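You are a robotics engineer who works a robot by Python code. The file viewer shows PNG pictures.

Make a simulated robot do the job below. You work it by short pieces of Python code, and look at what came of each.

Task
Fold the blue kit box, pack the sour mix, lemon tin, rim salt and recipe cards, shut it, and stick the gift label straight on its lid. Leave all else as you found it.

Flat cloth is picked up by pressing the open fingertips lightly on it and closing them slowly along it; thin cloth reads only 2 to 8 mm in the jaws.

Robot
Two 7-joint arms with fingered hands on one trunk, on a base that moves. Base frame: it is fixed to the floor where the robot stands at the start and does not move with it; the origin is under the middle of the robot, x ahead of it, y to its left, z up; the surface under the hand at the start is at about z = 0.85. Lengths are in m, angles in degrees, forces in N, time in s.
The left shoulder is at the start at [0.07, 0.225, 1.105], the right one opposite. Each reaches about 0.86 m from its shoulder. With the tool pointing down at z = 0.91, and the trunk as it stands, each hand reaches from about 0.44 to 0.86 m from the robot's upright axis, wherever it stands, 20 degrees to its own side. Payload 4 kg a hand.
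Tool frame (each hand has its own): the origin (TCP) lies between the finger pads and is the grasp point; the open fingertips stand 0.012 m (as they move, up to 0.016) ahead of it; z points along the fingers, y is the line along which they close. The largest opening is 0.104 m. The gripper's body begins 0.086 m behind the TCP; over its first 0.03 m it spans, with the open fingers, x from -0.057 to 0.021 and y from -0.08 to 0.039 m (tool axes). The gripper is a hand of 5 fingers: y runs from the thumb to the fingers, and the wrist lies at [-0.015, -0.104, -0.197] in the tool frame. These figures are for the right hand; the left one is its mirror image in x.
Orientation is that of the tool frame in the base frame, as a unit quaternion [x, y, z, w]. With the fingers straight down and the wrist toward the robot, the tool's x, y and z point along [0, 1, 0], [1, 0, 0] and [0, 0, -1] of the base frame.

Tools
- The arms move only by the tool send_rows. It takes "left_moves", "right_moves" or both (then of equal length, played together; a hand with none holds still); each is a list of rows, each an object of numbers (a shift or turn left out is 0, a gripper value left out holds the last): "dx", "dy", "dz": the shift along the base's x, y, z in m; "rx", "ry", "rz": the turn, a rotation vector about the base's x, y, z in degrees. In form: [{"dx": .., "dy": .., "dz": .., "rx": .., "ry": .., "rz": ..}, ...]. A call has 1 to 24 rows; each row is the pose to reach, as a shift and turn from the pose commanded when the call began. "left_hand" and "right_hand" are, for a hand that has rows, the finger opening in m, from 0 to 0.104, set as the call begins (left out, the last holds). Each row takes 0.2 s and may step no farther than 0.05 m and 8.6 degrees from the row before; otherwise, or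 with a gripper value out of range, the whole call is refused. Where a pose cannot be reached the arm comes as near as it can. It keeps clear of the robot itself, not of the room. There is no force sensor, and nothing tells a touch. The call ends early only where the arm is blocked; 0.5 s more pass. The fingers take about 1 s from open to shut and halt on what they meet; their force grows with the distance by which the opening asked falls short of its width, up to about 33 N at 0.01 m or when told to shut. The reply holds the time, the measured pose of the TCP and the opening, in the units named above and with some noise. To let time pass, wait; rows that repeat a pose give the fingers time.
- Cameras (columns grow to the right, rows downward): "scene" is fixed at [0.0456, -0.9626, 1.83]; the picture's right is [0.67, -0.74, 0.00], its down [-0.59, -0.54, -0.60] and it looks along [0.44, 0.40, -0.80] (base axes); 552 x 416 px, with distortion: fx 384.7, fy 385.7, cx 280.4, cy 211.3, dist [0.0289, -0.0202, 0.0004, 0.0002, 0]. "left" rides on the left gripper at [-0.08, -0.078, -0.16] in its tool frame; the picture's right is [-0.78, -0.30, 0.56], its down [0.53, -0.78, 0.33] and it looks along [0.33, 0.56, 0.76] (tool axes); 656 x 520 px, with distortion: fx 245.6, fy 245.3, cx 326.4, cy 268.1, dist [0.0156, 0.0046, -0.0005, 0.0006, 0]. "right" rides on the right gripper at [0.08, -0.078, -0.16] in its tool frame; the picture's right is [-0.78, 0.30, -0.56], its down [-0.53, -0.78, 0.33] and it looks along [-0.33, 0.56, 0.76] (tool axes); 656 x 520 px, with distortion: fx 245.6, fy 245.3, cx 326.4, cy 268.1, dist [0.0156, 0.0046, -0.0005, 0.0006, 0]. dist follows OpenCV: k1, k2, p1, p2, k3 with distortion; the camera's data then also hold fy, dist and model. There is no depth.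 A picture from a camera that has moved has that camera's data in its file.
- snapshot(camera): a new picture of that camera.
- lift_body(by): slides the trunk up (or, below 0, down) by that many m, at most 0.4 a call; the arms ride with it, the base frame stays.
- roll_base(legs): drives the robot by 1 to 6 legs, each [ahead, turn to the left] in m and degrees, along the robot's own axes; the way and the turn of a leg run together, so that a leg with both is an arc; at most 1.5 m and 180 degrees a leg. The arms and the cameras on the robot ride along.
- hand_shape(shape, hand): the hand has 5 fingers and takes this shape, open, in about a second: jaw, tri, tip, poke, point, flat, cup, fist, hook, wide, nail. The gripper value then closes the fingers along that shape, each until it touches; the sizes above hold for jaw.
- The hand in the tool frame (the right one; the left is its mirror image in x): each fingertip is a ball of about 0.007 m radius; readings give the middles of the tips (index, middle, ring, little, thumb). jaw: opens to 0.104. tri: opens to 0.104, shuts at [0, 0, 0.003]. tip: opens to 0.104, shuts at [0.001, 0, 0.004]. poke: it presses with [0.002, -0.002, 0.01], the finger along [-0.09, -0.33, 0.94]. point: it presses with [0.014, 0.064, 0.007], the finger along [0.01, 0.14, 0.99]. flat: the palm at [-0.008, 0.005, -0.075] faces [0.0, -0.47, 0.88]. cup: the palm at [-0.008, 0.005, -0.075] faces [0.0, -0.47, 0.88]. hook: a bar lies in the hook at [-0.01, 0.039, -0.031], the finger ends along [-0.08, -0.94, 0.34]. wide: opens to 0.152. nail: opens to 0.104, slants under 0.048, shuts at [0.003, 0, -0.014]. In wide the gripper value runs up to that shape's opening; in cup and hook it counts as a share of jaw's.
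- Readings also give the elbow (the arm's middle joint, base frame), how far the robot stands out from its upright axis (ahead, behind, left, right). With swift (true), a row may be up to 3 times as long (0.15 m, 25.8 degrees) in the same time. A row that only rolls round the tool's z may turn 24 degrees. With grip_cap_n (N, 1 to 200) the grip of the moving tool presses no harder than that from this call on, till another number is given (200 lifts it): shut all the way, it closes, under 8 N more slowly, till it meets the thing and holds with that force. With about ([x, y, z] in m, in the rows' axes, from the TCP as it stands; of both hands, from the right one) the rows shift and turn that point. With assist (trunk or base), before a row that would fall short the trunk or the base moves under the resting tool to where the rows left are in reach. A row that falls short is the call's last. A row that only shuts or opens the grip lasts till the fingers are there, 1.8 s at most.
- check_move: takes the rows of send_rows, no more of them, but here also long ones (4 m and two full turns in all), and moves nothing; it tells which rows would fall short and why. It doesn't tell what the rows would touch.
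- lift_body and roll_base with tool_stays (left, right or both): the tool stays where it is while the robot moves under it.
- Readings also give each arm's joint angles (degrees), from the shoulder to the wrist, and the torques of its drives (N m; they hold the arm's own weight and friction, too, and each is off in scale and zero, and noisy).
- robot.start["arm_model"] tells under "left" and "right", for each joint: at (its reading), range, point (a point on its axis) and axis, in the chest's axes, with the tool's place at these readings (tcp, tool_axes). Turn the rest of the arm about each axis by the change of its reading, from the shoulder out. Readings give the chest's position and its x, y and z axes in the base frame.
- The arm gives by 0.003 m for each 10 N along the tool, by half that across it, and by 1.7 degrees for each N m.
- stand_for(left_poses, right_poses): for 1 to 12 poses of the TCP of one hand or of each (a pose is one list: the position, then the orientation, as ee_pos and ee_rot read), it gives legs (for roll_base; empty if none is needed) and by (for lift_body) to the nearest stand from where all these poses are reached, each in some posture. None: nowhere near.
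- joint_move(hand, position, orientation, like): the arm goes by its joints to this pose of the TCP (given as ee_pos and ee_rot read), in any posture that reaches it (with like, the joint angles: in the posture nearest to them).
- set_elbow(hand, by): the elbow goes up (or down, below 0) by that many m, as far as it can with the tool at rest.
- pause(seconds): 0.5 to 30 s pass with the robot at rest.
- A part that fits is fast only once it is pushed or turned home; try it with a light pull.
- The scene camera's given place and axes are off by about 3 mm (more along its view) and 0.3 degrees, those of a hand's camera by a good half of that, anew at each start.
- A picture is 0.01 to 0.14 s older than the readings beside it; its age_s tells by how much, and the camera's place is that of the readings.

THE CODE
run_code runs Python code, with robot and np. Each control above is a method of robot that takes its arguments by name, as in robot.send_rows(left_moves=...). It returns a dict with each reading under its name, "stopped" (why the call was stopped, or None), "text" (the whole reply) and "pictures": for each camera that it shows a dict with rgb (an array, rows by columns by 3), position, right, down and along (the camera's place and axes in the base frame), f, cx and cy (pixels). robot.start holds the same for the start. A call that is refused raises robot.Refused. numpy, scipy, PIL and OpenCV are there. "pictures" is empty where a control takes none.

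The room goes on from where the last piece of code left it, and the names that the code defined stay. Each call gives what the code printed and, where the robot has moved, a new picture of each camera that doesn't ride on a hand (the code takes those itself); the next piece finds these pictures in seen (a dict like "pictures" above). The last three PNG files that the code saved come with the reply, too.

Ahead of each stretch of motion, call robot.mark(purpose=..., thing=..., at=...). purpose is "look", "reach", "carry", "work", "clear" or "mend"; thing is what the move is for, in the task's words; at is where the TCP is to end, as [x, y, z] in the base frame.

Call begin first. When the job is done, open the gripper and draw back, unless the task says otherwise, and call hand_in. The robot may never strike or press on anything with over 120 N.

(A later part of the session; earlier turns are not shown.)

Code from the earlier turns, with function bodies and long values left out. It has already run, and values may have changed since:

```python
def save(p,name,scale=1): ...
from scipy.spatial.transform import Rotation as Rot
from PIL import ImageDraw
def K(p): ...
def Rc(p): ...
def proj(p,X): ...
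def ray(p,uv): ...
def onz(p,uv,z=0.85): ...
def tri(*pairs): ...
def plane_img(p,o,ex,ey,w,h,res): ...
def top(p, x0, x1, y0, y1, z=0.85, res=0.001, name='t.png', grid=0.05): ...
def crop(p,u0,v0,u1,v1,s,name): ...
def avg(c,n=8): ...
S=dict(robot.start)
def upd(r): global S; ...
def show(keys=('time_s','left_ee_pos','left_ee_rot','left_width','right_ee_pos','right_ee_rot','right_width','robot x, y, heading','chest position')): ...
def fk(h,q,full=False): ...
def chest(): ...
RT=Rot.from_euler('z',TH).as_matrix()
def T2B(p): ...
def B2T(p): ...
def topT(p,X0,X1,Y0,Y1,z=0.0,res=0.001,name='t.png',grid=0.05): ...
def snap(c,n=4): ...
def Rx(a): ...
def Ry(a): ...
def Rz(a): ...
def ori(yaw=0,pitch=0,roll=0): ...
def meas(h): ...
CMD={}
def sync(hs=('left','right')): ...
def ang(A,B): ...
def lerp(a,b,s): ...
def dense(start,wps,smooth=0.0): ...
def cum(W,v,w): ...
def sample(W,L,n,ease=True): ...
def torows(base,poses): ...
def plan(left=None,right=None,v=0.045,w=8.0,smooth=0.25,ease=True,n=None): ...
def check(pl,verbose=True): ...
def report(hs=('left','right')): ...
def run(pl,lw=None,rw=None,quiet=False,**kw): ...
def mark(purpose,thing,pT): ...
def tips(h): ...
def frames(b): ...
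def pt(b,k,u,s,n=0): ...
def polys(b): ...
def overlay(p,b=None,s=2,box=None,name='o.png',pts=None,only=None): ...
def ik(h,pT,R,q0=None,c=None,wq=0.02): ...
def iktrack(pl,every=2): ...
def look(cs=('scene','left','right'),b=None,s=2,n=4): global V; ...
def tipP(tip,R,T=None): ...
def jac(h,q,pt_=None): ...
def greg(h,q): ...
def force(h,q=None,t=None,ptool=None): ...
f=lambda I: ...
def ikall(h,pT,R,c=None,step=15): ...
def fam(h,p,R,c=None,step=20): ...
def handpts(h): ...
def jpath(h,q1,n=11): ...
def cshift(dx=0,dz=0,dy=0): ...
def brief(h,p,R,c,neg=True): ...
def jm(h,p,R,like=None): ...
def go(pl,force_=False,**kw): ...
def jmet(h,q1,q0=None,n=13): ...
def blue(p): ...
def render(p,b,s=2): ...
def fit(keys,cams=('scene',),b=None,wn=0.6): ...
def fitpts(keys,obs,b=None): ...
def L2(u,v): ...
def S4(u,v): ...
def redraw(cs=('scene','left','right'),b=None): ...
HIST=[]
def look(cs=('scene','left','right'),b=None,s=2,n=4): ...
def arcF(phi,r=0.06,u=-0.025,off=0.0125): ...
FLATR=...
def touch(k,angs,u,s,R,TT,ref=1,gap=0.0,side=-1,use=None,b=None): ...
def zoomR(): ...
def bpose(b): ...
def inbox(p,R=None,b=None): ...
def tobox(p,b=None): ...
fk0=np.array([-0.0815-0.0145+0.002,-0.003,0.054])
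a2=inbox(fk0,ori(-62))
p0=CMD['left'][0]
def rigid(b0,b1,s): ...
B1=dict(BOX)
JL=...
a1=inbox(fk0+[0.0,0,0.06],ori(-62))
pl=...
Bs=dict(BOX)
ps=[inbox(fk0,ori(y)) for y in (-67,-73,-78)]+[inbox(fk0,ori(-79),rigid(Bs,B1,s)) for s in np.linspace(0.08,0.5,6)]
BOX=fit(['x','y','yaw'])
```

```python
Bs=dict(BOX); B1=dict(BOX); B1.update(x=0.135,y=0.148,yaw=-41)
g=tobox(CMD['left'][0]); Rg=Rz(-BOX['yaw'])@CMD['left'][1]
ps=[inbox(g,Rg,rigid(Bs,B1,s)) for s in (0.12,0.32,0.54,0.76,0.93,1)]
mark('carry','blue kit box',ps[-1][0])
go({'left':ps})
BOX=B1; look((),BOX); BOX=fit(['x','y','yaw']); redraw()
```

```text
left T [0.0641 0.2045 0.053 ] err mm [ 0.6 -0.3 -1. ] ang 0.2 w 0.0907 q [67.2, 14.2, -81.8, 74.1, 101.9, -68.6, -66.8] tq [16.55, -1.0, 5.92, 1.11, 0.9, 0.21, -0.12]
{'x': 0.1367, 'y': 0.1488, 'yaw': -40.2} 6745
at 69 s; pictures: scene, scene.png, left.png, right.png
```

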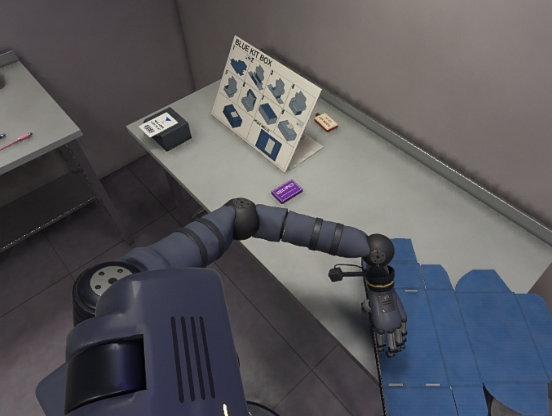

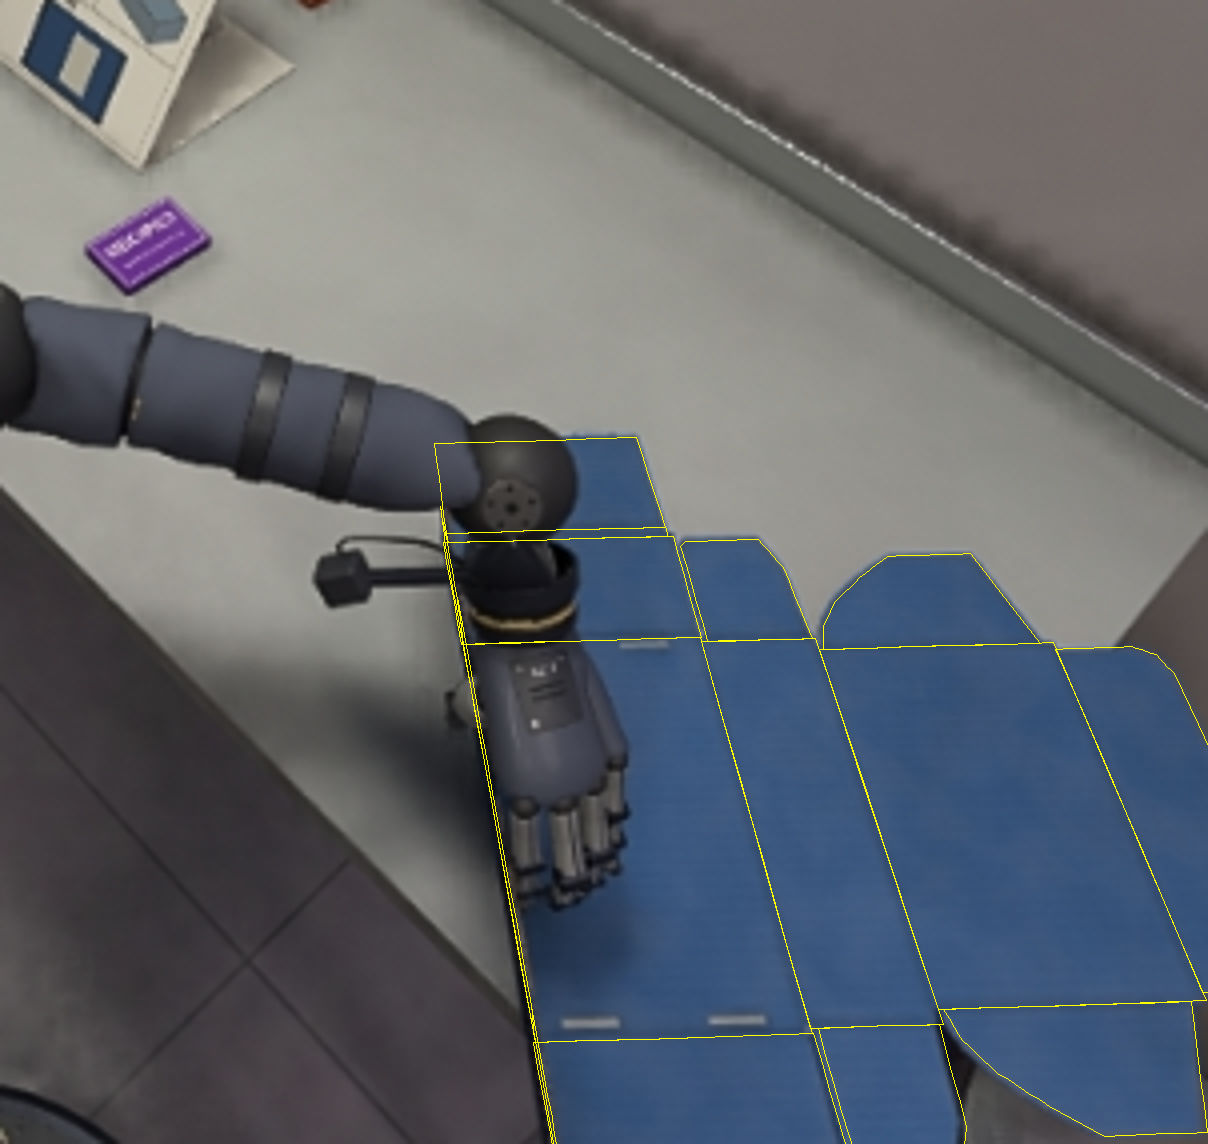

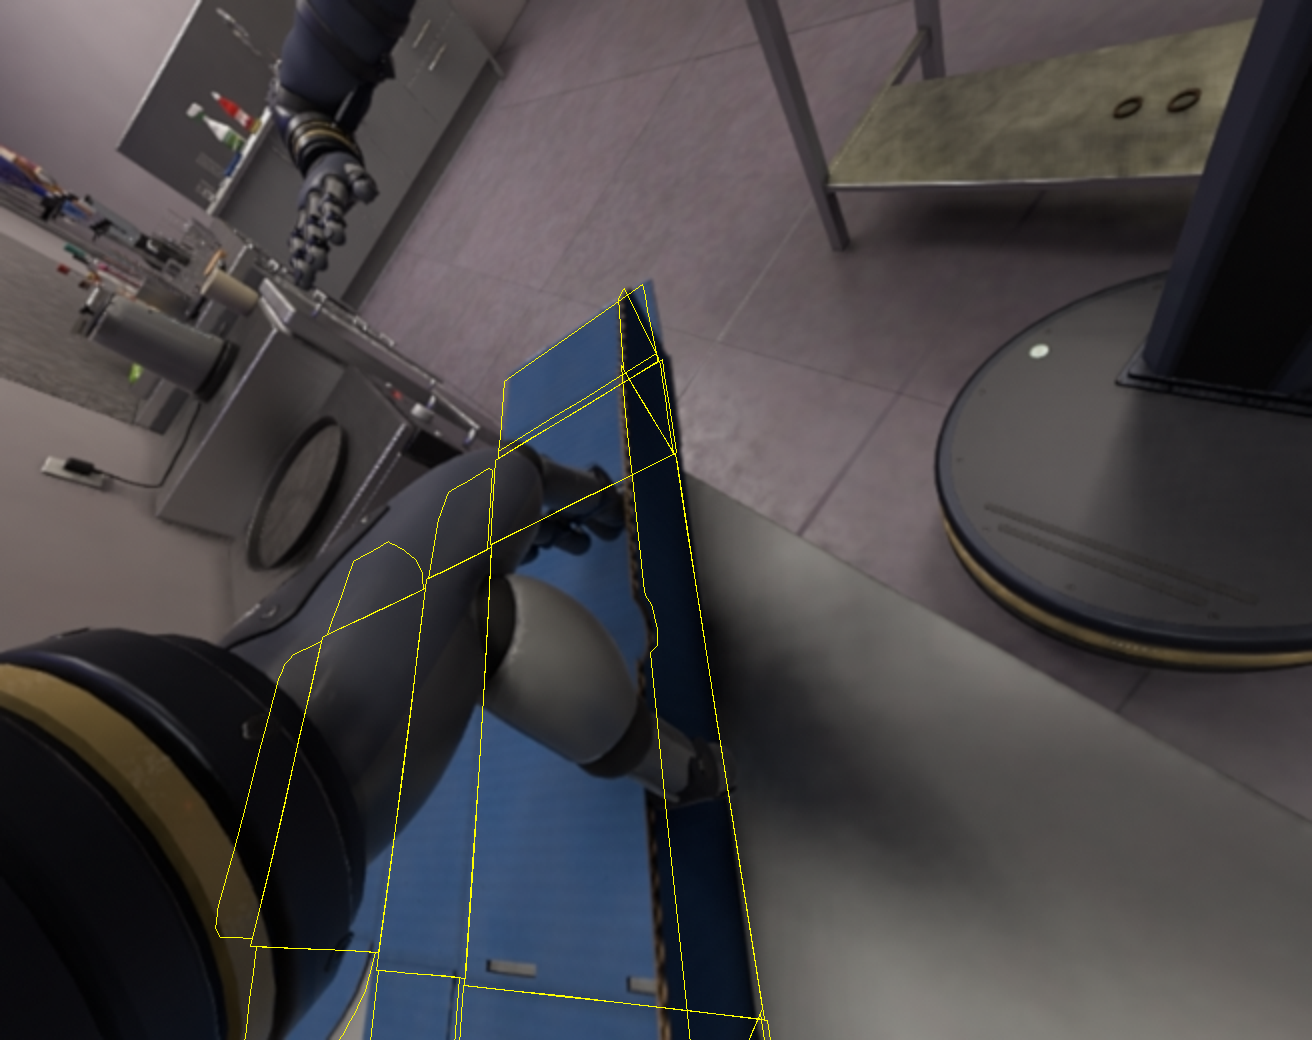

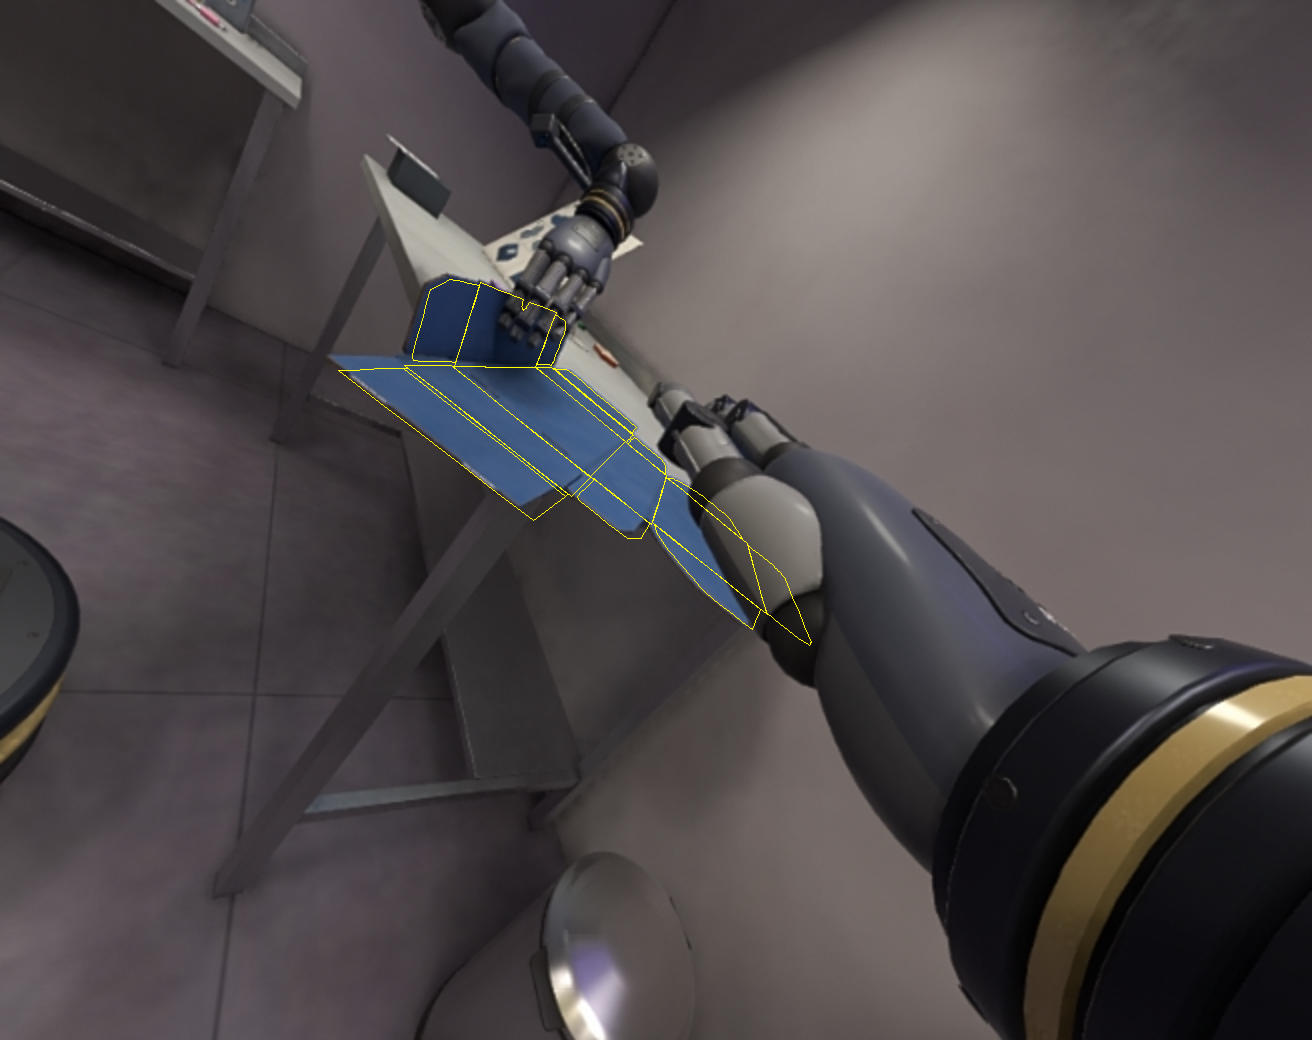

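```python
KN=np.array([[0.012,0.034,-0.070],[-0.009,0.037,-0.068],[-0.028,0.034,-0.070],[-0.046,0.028,-0.074]]); FL_=[0.078,0.086,0.080,0.063]
TB=np.array([0.006,-0.022,-0.092])
def spheres(h,TT=None):
    "rows x,y,z,r,part (0-4 finger tips, 5 links, 6 palm, 7 wrist, 8 camera) in tool frame"
    m=np.array([1 if h=='right' else -1,1,1.]); TT=np.array(S[h+'_fingertips'] if TT is None else TT)*m; out=[]
    for i in range(5):
        a=KN[i] if i<4 else TB; t=TT[i]; c=np.linalg.norm(t-a); Lf=FL_[i] if i<4 else 0.101
        bul=np.sqrt(max(Lf**2-c**2,0))*0.43; u=(t-a)/c
        nrm=np.cross(u,[1,0,0]) if i<4 else -np.cross(u,[1,0,0]); nrm/=np.linalg.norm(nrm)
        for s in np.linspace(0,1,8):
            r=0.007 if s==1 else (0.0095 if i<4 else (0.017 if s<0.5 else 0.011))
            out.append([*(a+(t-a)*s+nrm*bul*4*s*(1-s)*(1 if i<4 else 0.6)),r,i if s==1 else 5])
    d=np.array([0,0.88,0.47]);n=np.array([0,-0.47,0.88]);Pp=np.array([0,0.005,-0.075])
    for al,xs,nn in ((0.005,(-0.042,-0.024,-0.006,0.008),-0.015),(-0.02,(-0.04,-0.022,-0.006,0.007),-0.016),(-0.045,(-0.034,-0.015,0.003),-0.018)):
        for x in xs: out.append([*(Pp+d*al+n*nn+[x,0,0]),0.016,6])
    W=np.array([-0.015,-0.104,-0.197]);a7=np.array([0,0.602,0.798])
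    for t,r in ((0,0.043),(0.04,0.038),(0.07,0.038),(0.095,0.028)): out.append([*(W+a7*t),r,7])
    Cc=np.array([0.08,-0.078,-0.16])
    out.append([*(Cc+[0.004,-0.007,-0.01]),0.02,8]); out.append([*(Cc*0.55+0.45*(W+a7*0.035)),0.01,8])
    out=np.array(out); out[:,:3]*=m; return out
def polydist(X,o,R,pl):
    Lc=(X-o)@R; pl=np.array(pl,float); a=pl; b=np.roll(pl,-1,0); e=b-a
    w=Lc[:,None,:2]-a[None]; t=np.clip((w*e).sum(-1)/(e*e).sum(-1),0,1); dd=np.linalg.norm(w-t[...,None]*e,axis=-1).min(1)
    y=Lc[:,1:2]; x=Lc[:,0:1]; cr=((a[:,1]>y)!=(b[:,1]>y))&(x<a[:,0]+(y-a[:,1])*e[:,0]/np.where(e[:,1]==0,1e-9,e[:,1]))
    dd[cr.sum(1)%2==1]=0
    return np.hypot(dd,Lc[:,2])
PN=['idx','mid','ring','lit','thumb','link','palm','wrist','cam']
def clear(h,pose,b,TT=None,thr=0.012,other=None,skip=()):
    sp=spheres(h,TT); X=pose[0]+sp[:,:3]@pose[1].T; res={}
    for k,(o,R,pl) in frames(b).items():
        if k in skip: continue
        d=polydist(X,o,R,pl)-sp[:,3]-0.0013; i=d.argmin()
        if d[i]<thr: res[k]=(PN[int(sp[i,4])],int(round(d[i]*1000)))
    q=np.c_[-X[:,0],-X[:,1],np.maximum(X[:,2],-0.035-X[:,2])]; d=np.linalg.norm(np.maximum(q,0),axis=1)+np.minimum(q.max(1),0)-sp[:,3]; i=d.argmin()
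    if d[i]<thr: res['table']=(PN[int(sp[i,4])],int(round(d[i]*1000)))
    if other is not None:
        s2=spheres('left' if h=='right' else 'right',other[1]); X2=other[0][0]+s2[:,:3]@other[0][1].T
        D=np.linalg.norm(X[:,None]-X2[None],axis=-1)-sp[:,3:4]-s2[:,3][None]; i,j=np.unravel_index(D.argmin(),D.shape)
        if D[i,j]<0.03: res['hand']=(PN[int(sp[i,4])],PN[int(s2[j,4])],int(round(D[i,j]*1000)))
    return res
def drawhand(p,h,St,s,box,name):
    im=overlay(p,None,s,box,None); d=ImageDraw.Draw(im)
    pos=B2T(St[h+'_ee_pos']);R=RT.T@Rot.from_quat(St[h+'_ee_rot']).as_matrix(); sp=spheres(h,St[h+'_fingertips']); X=T2B(pos+sp[:,:3]@R.T)
    uv=(proj(p,X)+0.5-box[:2])*s; rr=sp[:,3]/((X-p['position'])@p['along'])*p['f']*s
    for (u,v),r in zip(uv,rr): d.ellipse([u-r,v-r,u+r,v+r],outline=(0,255,0))
    im.save(name)
Vh,Sh,_=HIST[2]; drawhand(Vh['right'],'left',Sh,5,(330,0,500,250),'c.png')
drawhand(V['left'],'right',S,8,(110,20,230,160),'c2.png')
Vh,Sh,_=HIST[2]; drawhand(Vh['scene'],'right',Sh,9,(330,310,450,416),'c3.png')
```

```text
at 69 s; pictures: c.png, c2.png, c3.png
```

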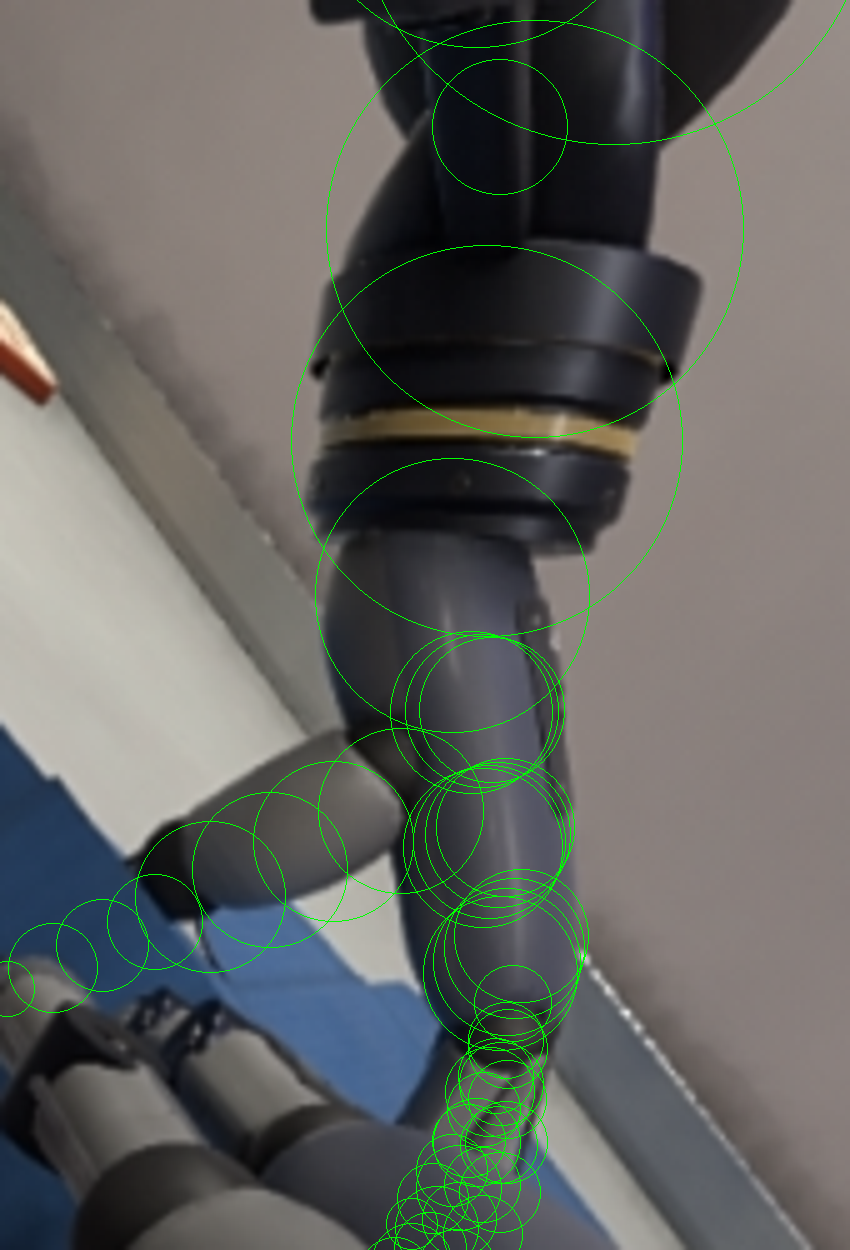

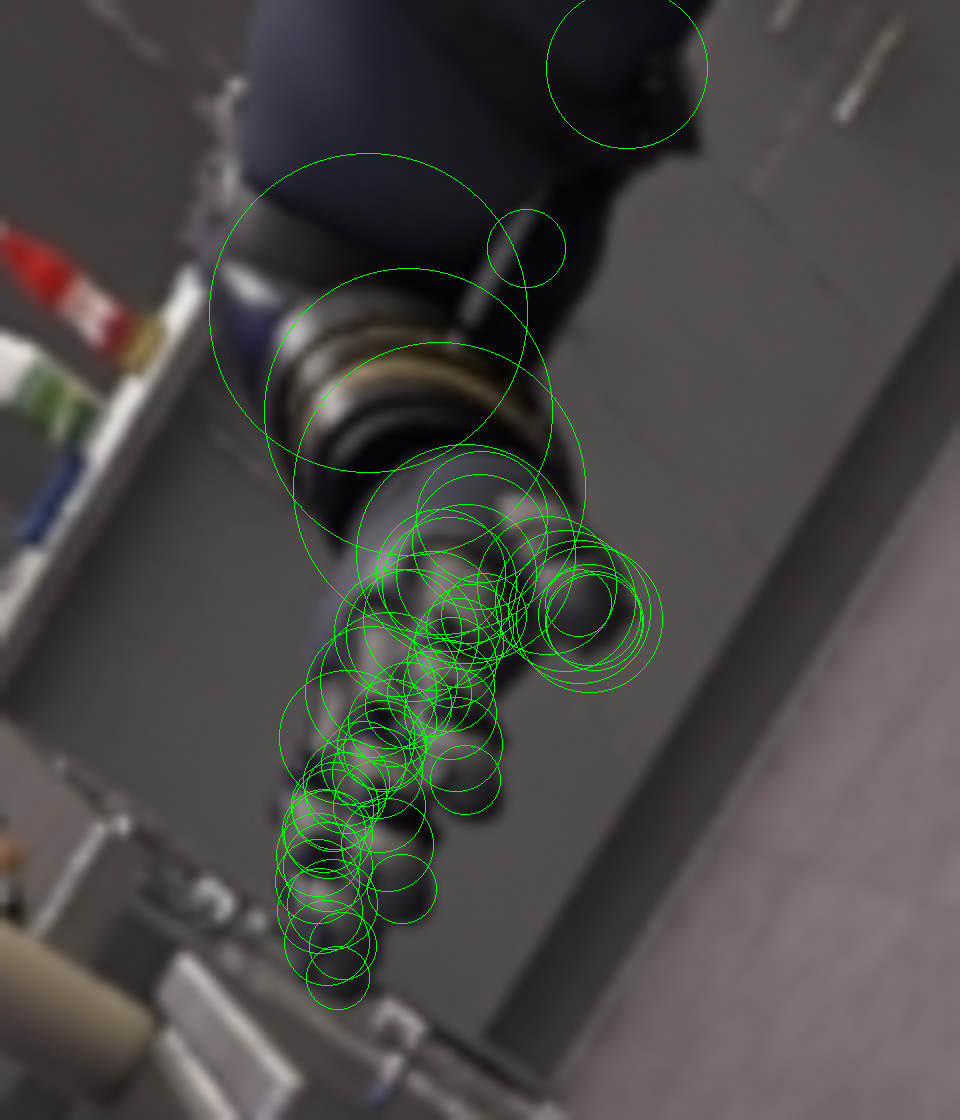

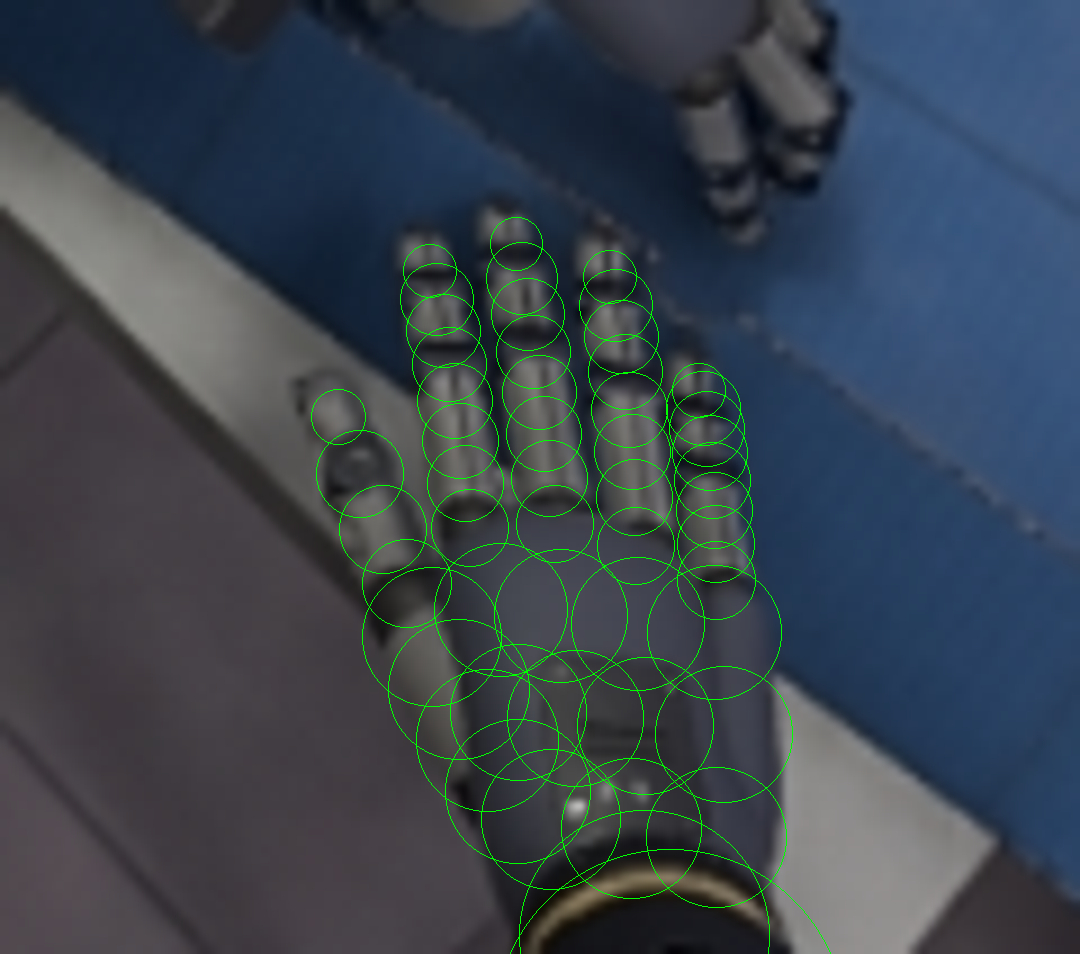

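```python
def backpose(a,u=None,s=0.064):
    y=np.interp(a,[0,30,70,140],[85,92,100,100]); p=np.interp(a,[0,20,60,100,140],[48,40,25,14,8]); uu=np.interp(a,[0,20,45,80],[-0.108,-0.105,-0.085,-0.06]) if u is None else u
    return touch('B',dict(B=a),uu,s,ori(y,p),FLATR,use=[0,1])
for a in (0,10,20,35,50,70,90,110,125,140):
    b=dict(BOX); b['B']=a; ps=backpose(a)
    print(a,np.round(ps[0],3),clear('right',ps,b,FLATR))
    for dx,dz in ((0.12,-0.1),(0.16,-0.05)):
        o=[t for t in ikall('right',*ps,cshift(dx,dz)) if t[0][5]>0]
        o.sort(key=lambda t:-t[1]); print('      ',[(np.round(q).astype(int).tolist(),round(m),round(e[2],2)) for q,m,e in o[:2]])
```

```text
0 [ 0.162 -0.084 -0.099] {'B': ('link', -1), 'BR': ('link', 0), 'L': ('link', 1), 'LR': ('link', 1)}
       [([43, 53, -81, 41, -5, 94, 50], 21, np.float64(0.15)), ([52, 53, -102, 41, 8, 95, 45], 20, np.float64(0.17))]
       [([36, 50, -79, 36, -6, 97, 43], 18, np.float64(0.17)), ([43, 50, -99, 36, 8, 97, 39], 18, np.float64(0.19))]
10 [ 0.166 -0.09  -0.084] {'B': ('link', -1), 'BR': ('link', 1), 'L': ('link', 2), 'LR': ('link', 3)}
       [([57, 56, -103, 45, 4, 92, 47], 23, np.float64(0.19)), ([47, 56, -81, 45, -10, 92, 53], 23, np.float64(0.17))]
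       [([48, 55, -100, 43, 3, 92, 41], 23, np.float64(0.21)), ([38, 55, -78, 43, -11, 93, 46], 22, np.float64(0.19))]
20 [ 0.168 -0.094 -0.068] {'B': ('link', 0), 'BR': ('link', 2), 'L': ('link', 2), 'LR': ('link', 3)}
       [([62, 58, -105, 50, -1, 89, 50], 26, np.float64(0.21)), ([50, 59, -81, 50, -14, 90, 56], 25, np.float64(0.18))]
       [([52, 58, -101, 49, -2, 89, 43], 26, np.float64(0.23)), ([41, 58, -78, 49, -15, 90, 50], 25, np.float64(0.21))]
35 [ 0.176 -0.09  -0.045] {'B': ('mid', 0), 'BR': ('link', 0), 'L': ('link', 3), 'LR': ('link', 5)}
       [([69, 60, -107, 56, -8, 86, 54], 29, np.float64(0.23)), ([55, 61, -82, 56, -21, 87, 61], 28, np.float64(0.2))]
       [([60, 62, -103, 58, -9, 83, 48], 32, np.float64(0.26)), ([45, 62, -77, 58, -23, 85, 56], 30, np.float64(0.23))]
50 [ 0.181 -0.083 -0.023] {'B': ('idx', 0), 'BR': ('link', 4), 'L': ('link', 4), 'LR': ('link', 7)}
       [([76, 62, -109, 62, -14, 82, 60], 33, np.float64(0.25)), ([60, 62, -82, 62, -28, 85, 67], 30, np.float64(0.22))]
       [([66, 64, -105, 66, -16, 79, 54], 36, np.float64(0.28)), ([48, 64, -76, 66, -30, 82, 62], 33, np.float64(0.25))]
70 [ 0.185 -0.068  0.   ] {'B': ('idx', 0), 'BR': ('thumb', 11), 'L': ('link', 7), 'LR': ('link', 11)}
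       [([82, 62, -109, 69, -23, 79, 67], 36, np.float64(0.27)), ([64, 63, -81, 69, -36, 84, 74], 31, np.float64(0.23))]
       [([74, 66, -106, 74, -25, 74, 62], 41, np.float64(0.31)), ([52, 66, -74, 74, -39, 79, 70], 36, np.float64(0.26))]
90 [ 0.175 -0.055  0.017] {'B': ('idx', 0), 'L': ('link', 8)}
       [([88, 66, -110, 80, -30, 73, 75], 37, np.float64(0.29)), ([64, 66, -77, 80, -43, 79, 83], 36, np.float64(0.24))]
       [([50, 69, -69, 85, -46, 75, 79], 40, np.float64(0.27)), ([78, 70, -107, 85, -32, 68, 71], 40, np.float64(0.32))]
110 [ 0.159 -0.044  0.024] {'B': ('idx', 0), 'L': ('idx', 9)}
       [([62, 69, -73, 88, -49, 77, 90], 38, np.float64(0.25)), ([91, 69, -110, 88, -36, 69, 81], 37, np.float64(0.3))]
       [([46, 72, -63, 94, -52, 72, 86], 43, np.float64(0.28)), ([81, 73, -107, 94, -39, 64, 78], 40, np.float64(0.33))]
125 [ 0.146 -0.034  0.023] {'B': ('idx', 0), 'L': ('idx', 8)}
       [([59, 70, -69, 94, -53, 75, 94], 40, np.float64(0.24)), ([91, 70, -110, 94, -40, 67, 85], 37, np.float64(0.3))]
       [([41, 73, -58, 99, -57, 70, 90], 45, np.float64(0.27)), ([80, 74, -106, 99, -44, 61, 82], 41, np.float64(0.33))]
140 [ 0.135 -0.026  0.017] {'B': ('idx', 0), 'L': ('idx', 7)}
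       [([55, 71, -65, 98, -57, 73, 97], 42, np.float64(0.24)), ([90, 72, -108, 98, -45, 64, 90], 39, np.float64(0.3))]
       [([78, 75, -104, 103, -49, 58, 86], 41, np.float64(0.33)), ([37, 73, -54, 103, -61, 68, 94], 41, np.float64(0.27))]
at 69 s; pictures: none, as the robot has not moved
```

```python
g=tobox(CMD['left'][0])
mark('clear','blue kit box front wall',inbox(g+[0.0,0,0.125]))
go(plan(left=[inbox(g+[0,0,0.004],ori(-64)),inbox(g+[0,0,0.06],ori(-62)),inbox(g+[0.0,0.0,0.125],ori(-62))]))
mark('reach','blue kit box back wall',[0.11,-0.27,-0.01])
upd(robot.roll_base(legs=[[0.14,0]])); upd(robot.lift_body(by=-0.07)); sync(); show()
print(B2T(S['robot x, y, heading'][:2]+[0.85]),CMD['left'][0],CMD['right'][0])
look((),BOX); BOX=fit(['x','y','yaw']); redraw()
```

```text
left T [0.0639 0.2061 0.1801] err mm [0.3 1.2 1.1] ang 0.2 w 0.104 q [78.4, 20.0, -78.5, 88.3, 101.8, -67.5, -40.3] tq [16.81, -0.28, 6.64, 0.54, 0.58, 0.58, -0.06]
time_s 74.4
left_ee_pos [0.5833, -0.9152, 0.9603]
left_ee_rot [0.988, -0.156, 0.002, 0.001]
left_width 0.104
right_ee_pos [0.4425, -1.3806, 0.8414]
right_ee_rot [0.276, 0.913, 0.287, 0.087]
right_width 0.0959
robot x, y, heading [0.1044, -0.8244, -4.1]
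chest position [0.1045, -0.825, 1.1849]
[-0.28288346  0.25125591  0.        ] [0.20264442 0.20821487 0.1103    ] [ 0.10851422 -0.268819   -0.0086    ]
{'x': 0.137, 'y': 0.1502, 'yaw': -41.5} 2931
at 74 s; pictures: scene, scene.png, left.png, right.png
```

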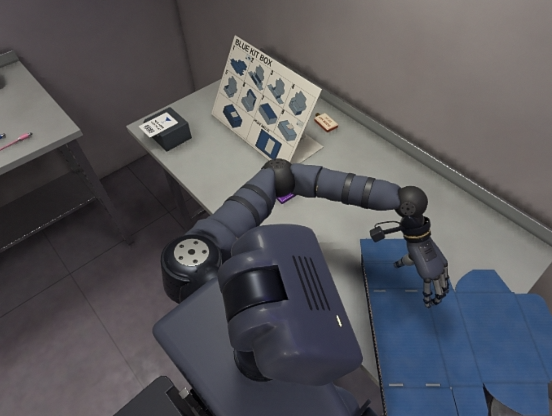

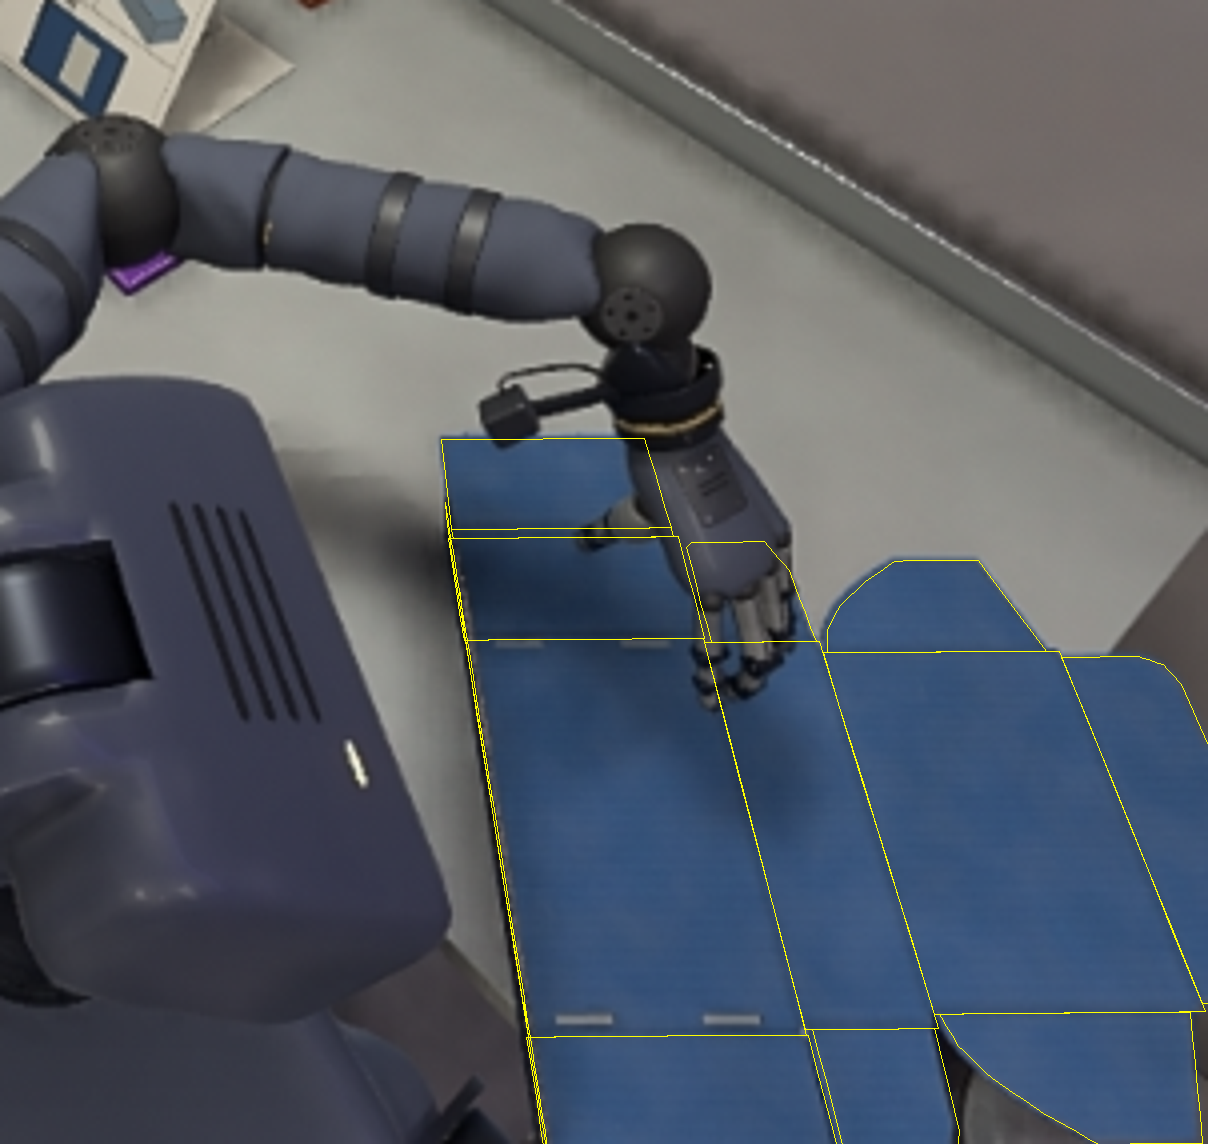

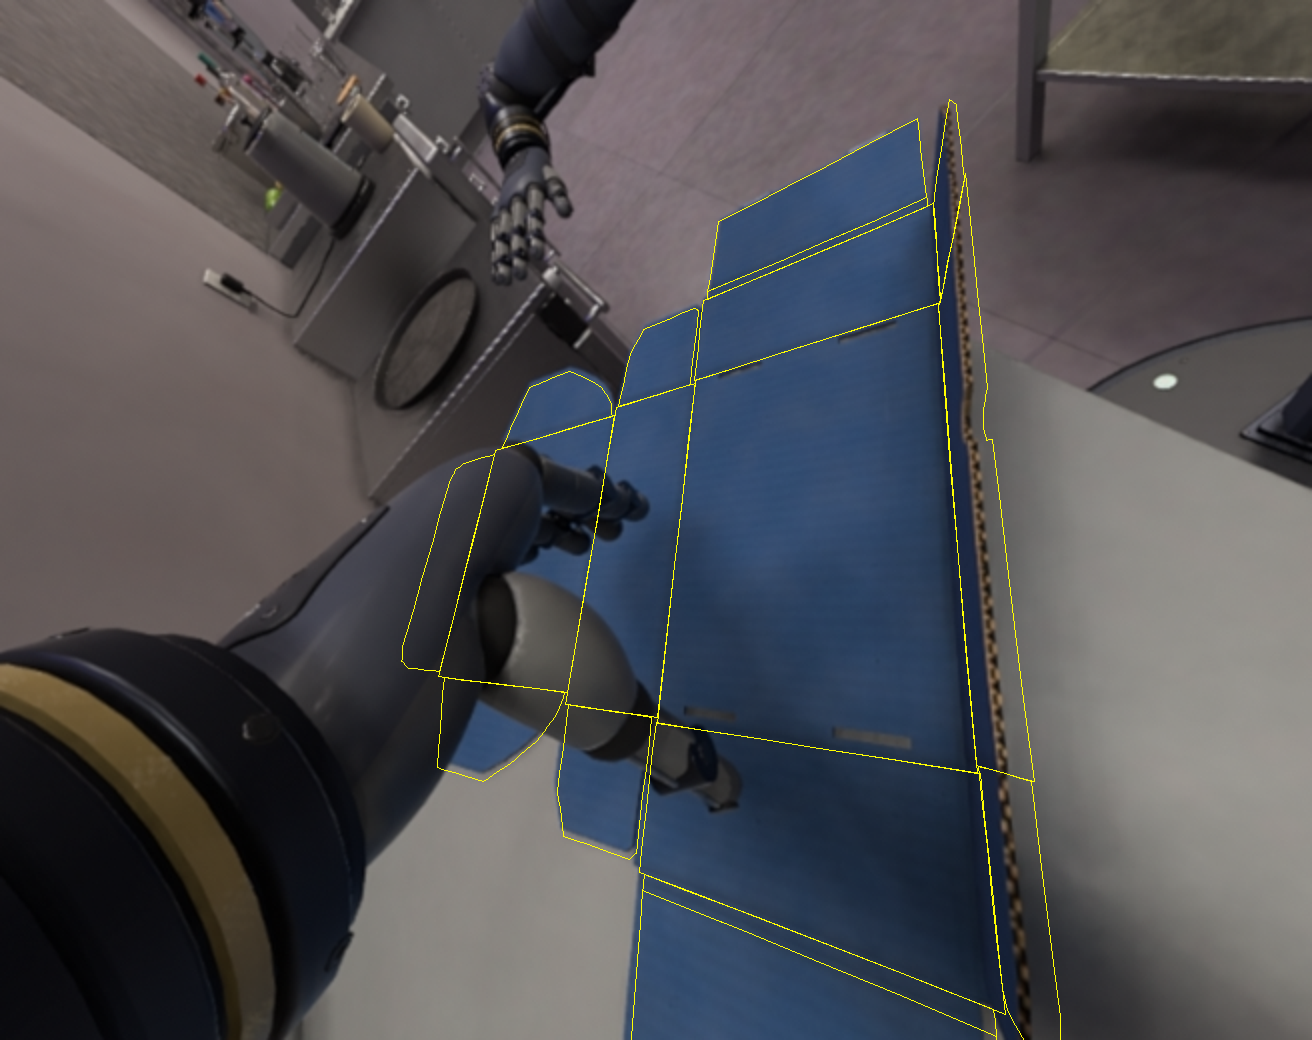

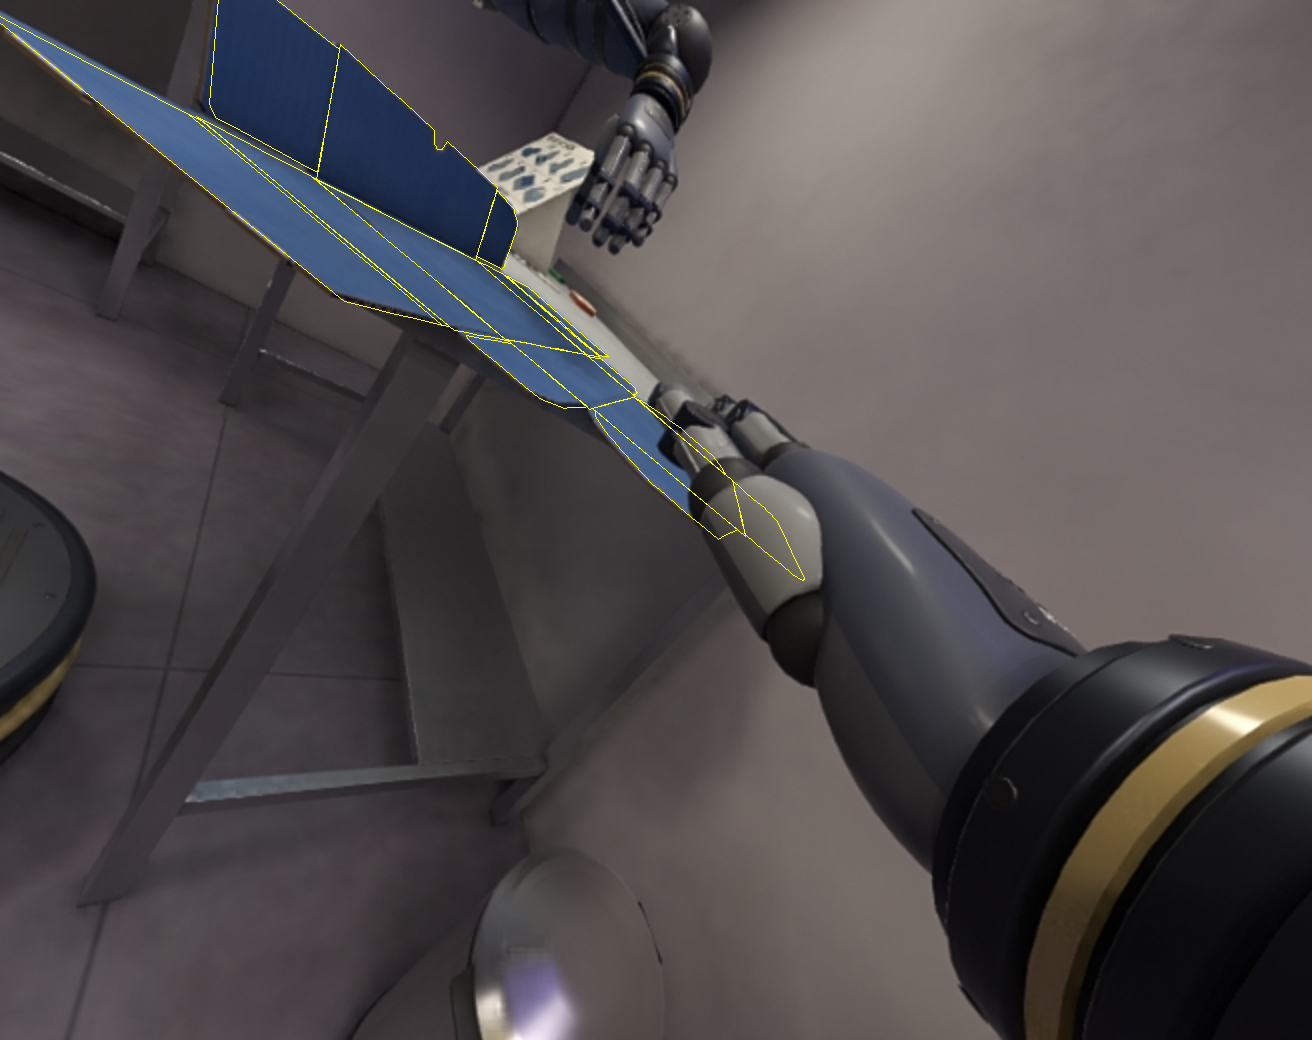

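```python
BOX['F']=79
def backpose(a,u=None,s=0.064,gap=0):
    y=np.interp(a,[0,30,70,140],[85,92,100,100]); p=np.interp(a,[0,20,60,100,140],[54,45,27,14,8]); uu=np.interp(a,[0,20,45,80],[-0.108,-0.105,-0.08,-0.055]) if u is None else u
    return touch('B',dict(B=a),uu,s,ori(y,p),FLATR,use=[0,1],gap=gap)
def audit(pl,b=None,TT={},thr=0.01,skip=()):
    for h in pl:
        oh='left' if h=='right' else 'right'
        for i,ps in enumerate(pl[h]):
            bb=(b[i] if isinstance(b,list) else b) or BOX
            r=clear(h,ps,bb,TT.get(h),thr,((pl[oh][i] if oh in pl else CMD[oh]),TT.get(oh)),skip)
            if r: print(h,i,r)
hold=inbox([-0.015,-0.005,0.0055],ori(-75))
s0=backpose(0,gap=0.008)
pl=plan(left=[inbox([-0.01,0.0,0.05],ori(-73)),hold],right=[(np.array([0.10,-0.245,-0.135]),ori(74,48)),(s0[0]+[-0.01,-0.05,-0.012],s0[1]),s0],v=0.04)
check(pl); audit(pl)
angs=[0,6,14,24,35,46,57,68,79,88,93,95]
ps=[backpose(a) for a in angs]
check({'right':pl['right'][::2]+ps})
CM=dict(CMD); CMD['left']=hold; audit({'right':ps},[dict(BOX,B=a) for a in angs],thr=0.004); CMD=CM
print(clear('left',hold,dict(BOX,B=95),thr=0.03))
```

```text
right hand would fall short: row 3, 4, 5, 6, 7, 8 (row 3: joint 6 at its end (1 is at the shoulder); short by 0.021 m and 3.0 degrees; another posture of the arm reaches the last pose; with assist the robot looks for a place from which the rows are in reach)
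left fingertips at the last pose, as now bent (base frame): [[0.462, -1.005, 0.852], [0.477, -1.014, 0.851], [0.491, -1.024, 0.855], [0.505, -1.03, 0.874], [0.53, -0.909, 0.853]]
right fingertips at the last pose, as now bent (base frame): [[0.508, -1.153, 0.829], [0.532, -1.147, 0.833], [0.552, -1.16, 0.829], [0.569, -1.185, 0.815], [0.473, -1.188, 0.81]]
left 7 {'base': ('mid', -1), 'table': ('mid', 2)}
left 8 {'base': ('mid', -8), 'table': ('mid', -5)}
right 8 {'B': ('link', 8), 'BR': ('link', 9)}
right hand would fall short: row 2, 3, 4 (row 2: joint 6 at its end (1 is at the shoulder); short by 0.019 m and 3.0 degrees; another posture of the arm reaches the last pose; with assist the robot looks for a place from which the rows are in reach)
right fingertips at the last pose, as now bent (base frame): [[0.509, -1.082, 0.918], [0.532, -1.069, 0.915], [0.554, -1.077, 0.918], [0.577, -1.101, 0.92], [0.485, -1.127, 0.929]]
right 0 {'B': ('link', 0), 'BR': ('link', 1), 'L': ('link', 3), 'LR': ('link', 4)}
right 1 {'B': ('link', 0), 'BR': ('link', 1), 'L': ('link', 3), 'LR': ('link', 4)}
right 2 {'B': ('link', 1), 'BR': ('link', 1), 'L': ('link', 3), 'LR': ('link', 4)}
right 3 {'B': ('idx', 0), 'BR': ('link', -1), 'L': ('link', 3)}
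right 4 {'B': ('idx', -3), 'BR': ('link', -3), 'L': ('link', 3)}
right 5 {'B': ('idx', -4), 'BR': ('link', 2), 'L': ('link', 3)}
right 6 {'B': ('idx', -4), 'L': ('link', 3)}
right 7 {'B': ('idx', -4), 'L': ('link', 3)}
right 8 {'B': ('idx', -3), 'L': ('link', 3)}
right 9 {'B': ('idx', -3), 'L': ('link', 4)}
right 10 {'B': ('idx', -2)}
right 11 {'B': ('idx', -2)}
{'base': ('mid', -8), 'B': ('link', 25), 'L': ('palm', 26), 'table': ('mid', -5)}
at 74 s; pictures: scene
```

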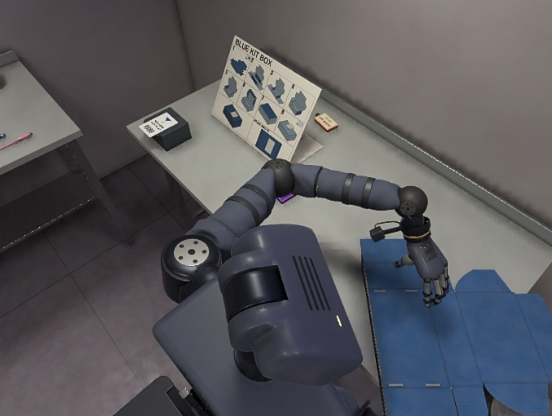

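```python
FLATR=np.array(S['right_fingertips']); print(FLATR,S['right_joint angles'])
def backpose(a,u=None,s=0.064,gap=0):
    y=np.interp(a,[0,30,70,140],[82,94,100,100]); p=np.interp(a,[0,20,60,100,140],[52,45,27,14,8]); uu=np.interp(a,[0,20,45,80],[-0.106,-0.10,-0.075,-0.055]) if u is None else u
    return touch('B',dict(B=a),uu,s,ori(y,p),FLATR,use=[0,1],gap=gap)
s0=backpose(0,gap=0.008)
for mid in ([0.085,-0.215,-0.11],[0.075,-0.19,-0.11]):
  pl=plan(left=[inbox([-0.01,0.0,0.05],ori(-73)),hold],right=[([0.095,-0.25,-0.05],ori(60,35)),(np.array(mid),ori(60,40)),(s0[0]+[-0.02,-0.035,-0.012],ori(75,49)),s0],v=0.04)
  print(check(pl,False)['text'].split('\n')[0]); audit({'right':pl['right']})
  ps=[backpose(a) for a in angs]
  print(check({'right':pl['right']+ps},False)['text'].split('\n')[0])
```

```text
[[ 0.0125  0.0967 -0.025 ]
 [-0.01    0.1052 -0.0183]
 [-0.0334  0.0974 -0.0239]
 [-0.0541  0.0734 -0.0326]
 [ 0.04    0.0574 -0.0467]] [-4.9, 54.7, 21.9, 54.9, -57.0, 98.0, 78.3]
every row is in reach
right 7 {'BR': ('link', 10)}
right 8 {'B': ('link', 6), 'BR': ('link', 7), 'L': ('link', 7), 'LR': ('link', 8)}
every row is in reach
every row is in reach
right 7 {'BR': ('link', 10)}
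right 8 {'B': ('link', 6), 'BR': ('link', 7), 'L': ('link', 7), 'LR': ('link', 8)}
every row is in reach
at 74 s; pictures: scene
```

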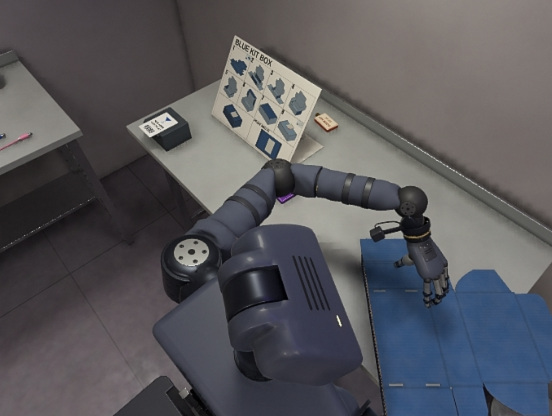

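```python
pl=plan(left=[inbox([-0.01,0.0,0.05],ori(-73)),hold],right=[([0.095,-0.25,-0.05],ori(60,35)),(np.array([0.085,-0.215,-0.11]),ori(60,40)),(s0[0]+[-0.02,-0.035,-0.012],ori(75,49)),s0],v=0.04)
mark('reach','blue kit box back wall',s0[0])
go(pl); print(force('left'),force('right'),tips('right'))
look(('left','right'),BOX)
```

```text
left T [0.1231 0.1557 0.0121] err mm [ 0.7 -0.7  6.6] ang 1.3 w 0.1027 q [68.2, 13.3, -85.2, 90.2, 96.3, -61.8, -48.7] tq [9.62, 0.36, 0.3, 0.62, -0.31, -0.39, -0.05]
right T [ 0.16   -0.0731 -0.1111] err mm [ 1.2  1.  -2.4] ang 0.5 w 0.0959 q [21.2, 33.5, -0.8, 32.9, -65.4, 108.7, 60.2] tq [9.16, 9.48, 2.77, 4.67, 0.99, 0.44, -0.01]
[ 1.4  1.5 16.2] [-0.6 -0.  -0.3] [[ 0.15240159 -0.03186069 -0.01958152]
 [ 0.17612225 -0.02457938 -0.01680612]
 [ 0.19803521 -0.03696074 -0.01931294]
 [ 0.21564073 -0.06126534 -0.03271115]
 [ 0.11957705 -0.06893385 -0.03746337]]
at 77 s; pictures: scene, left.png, right.png
```

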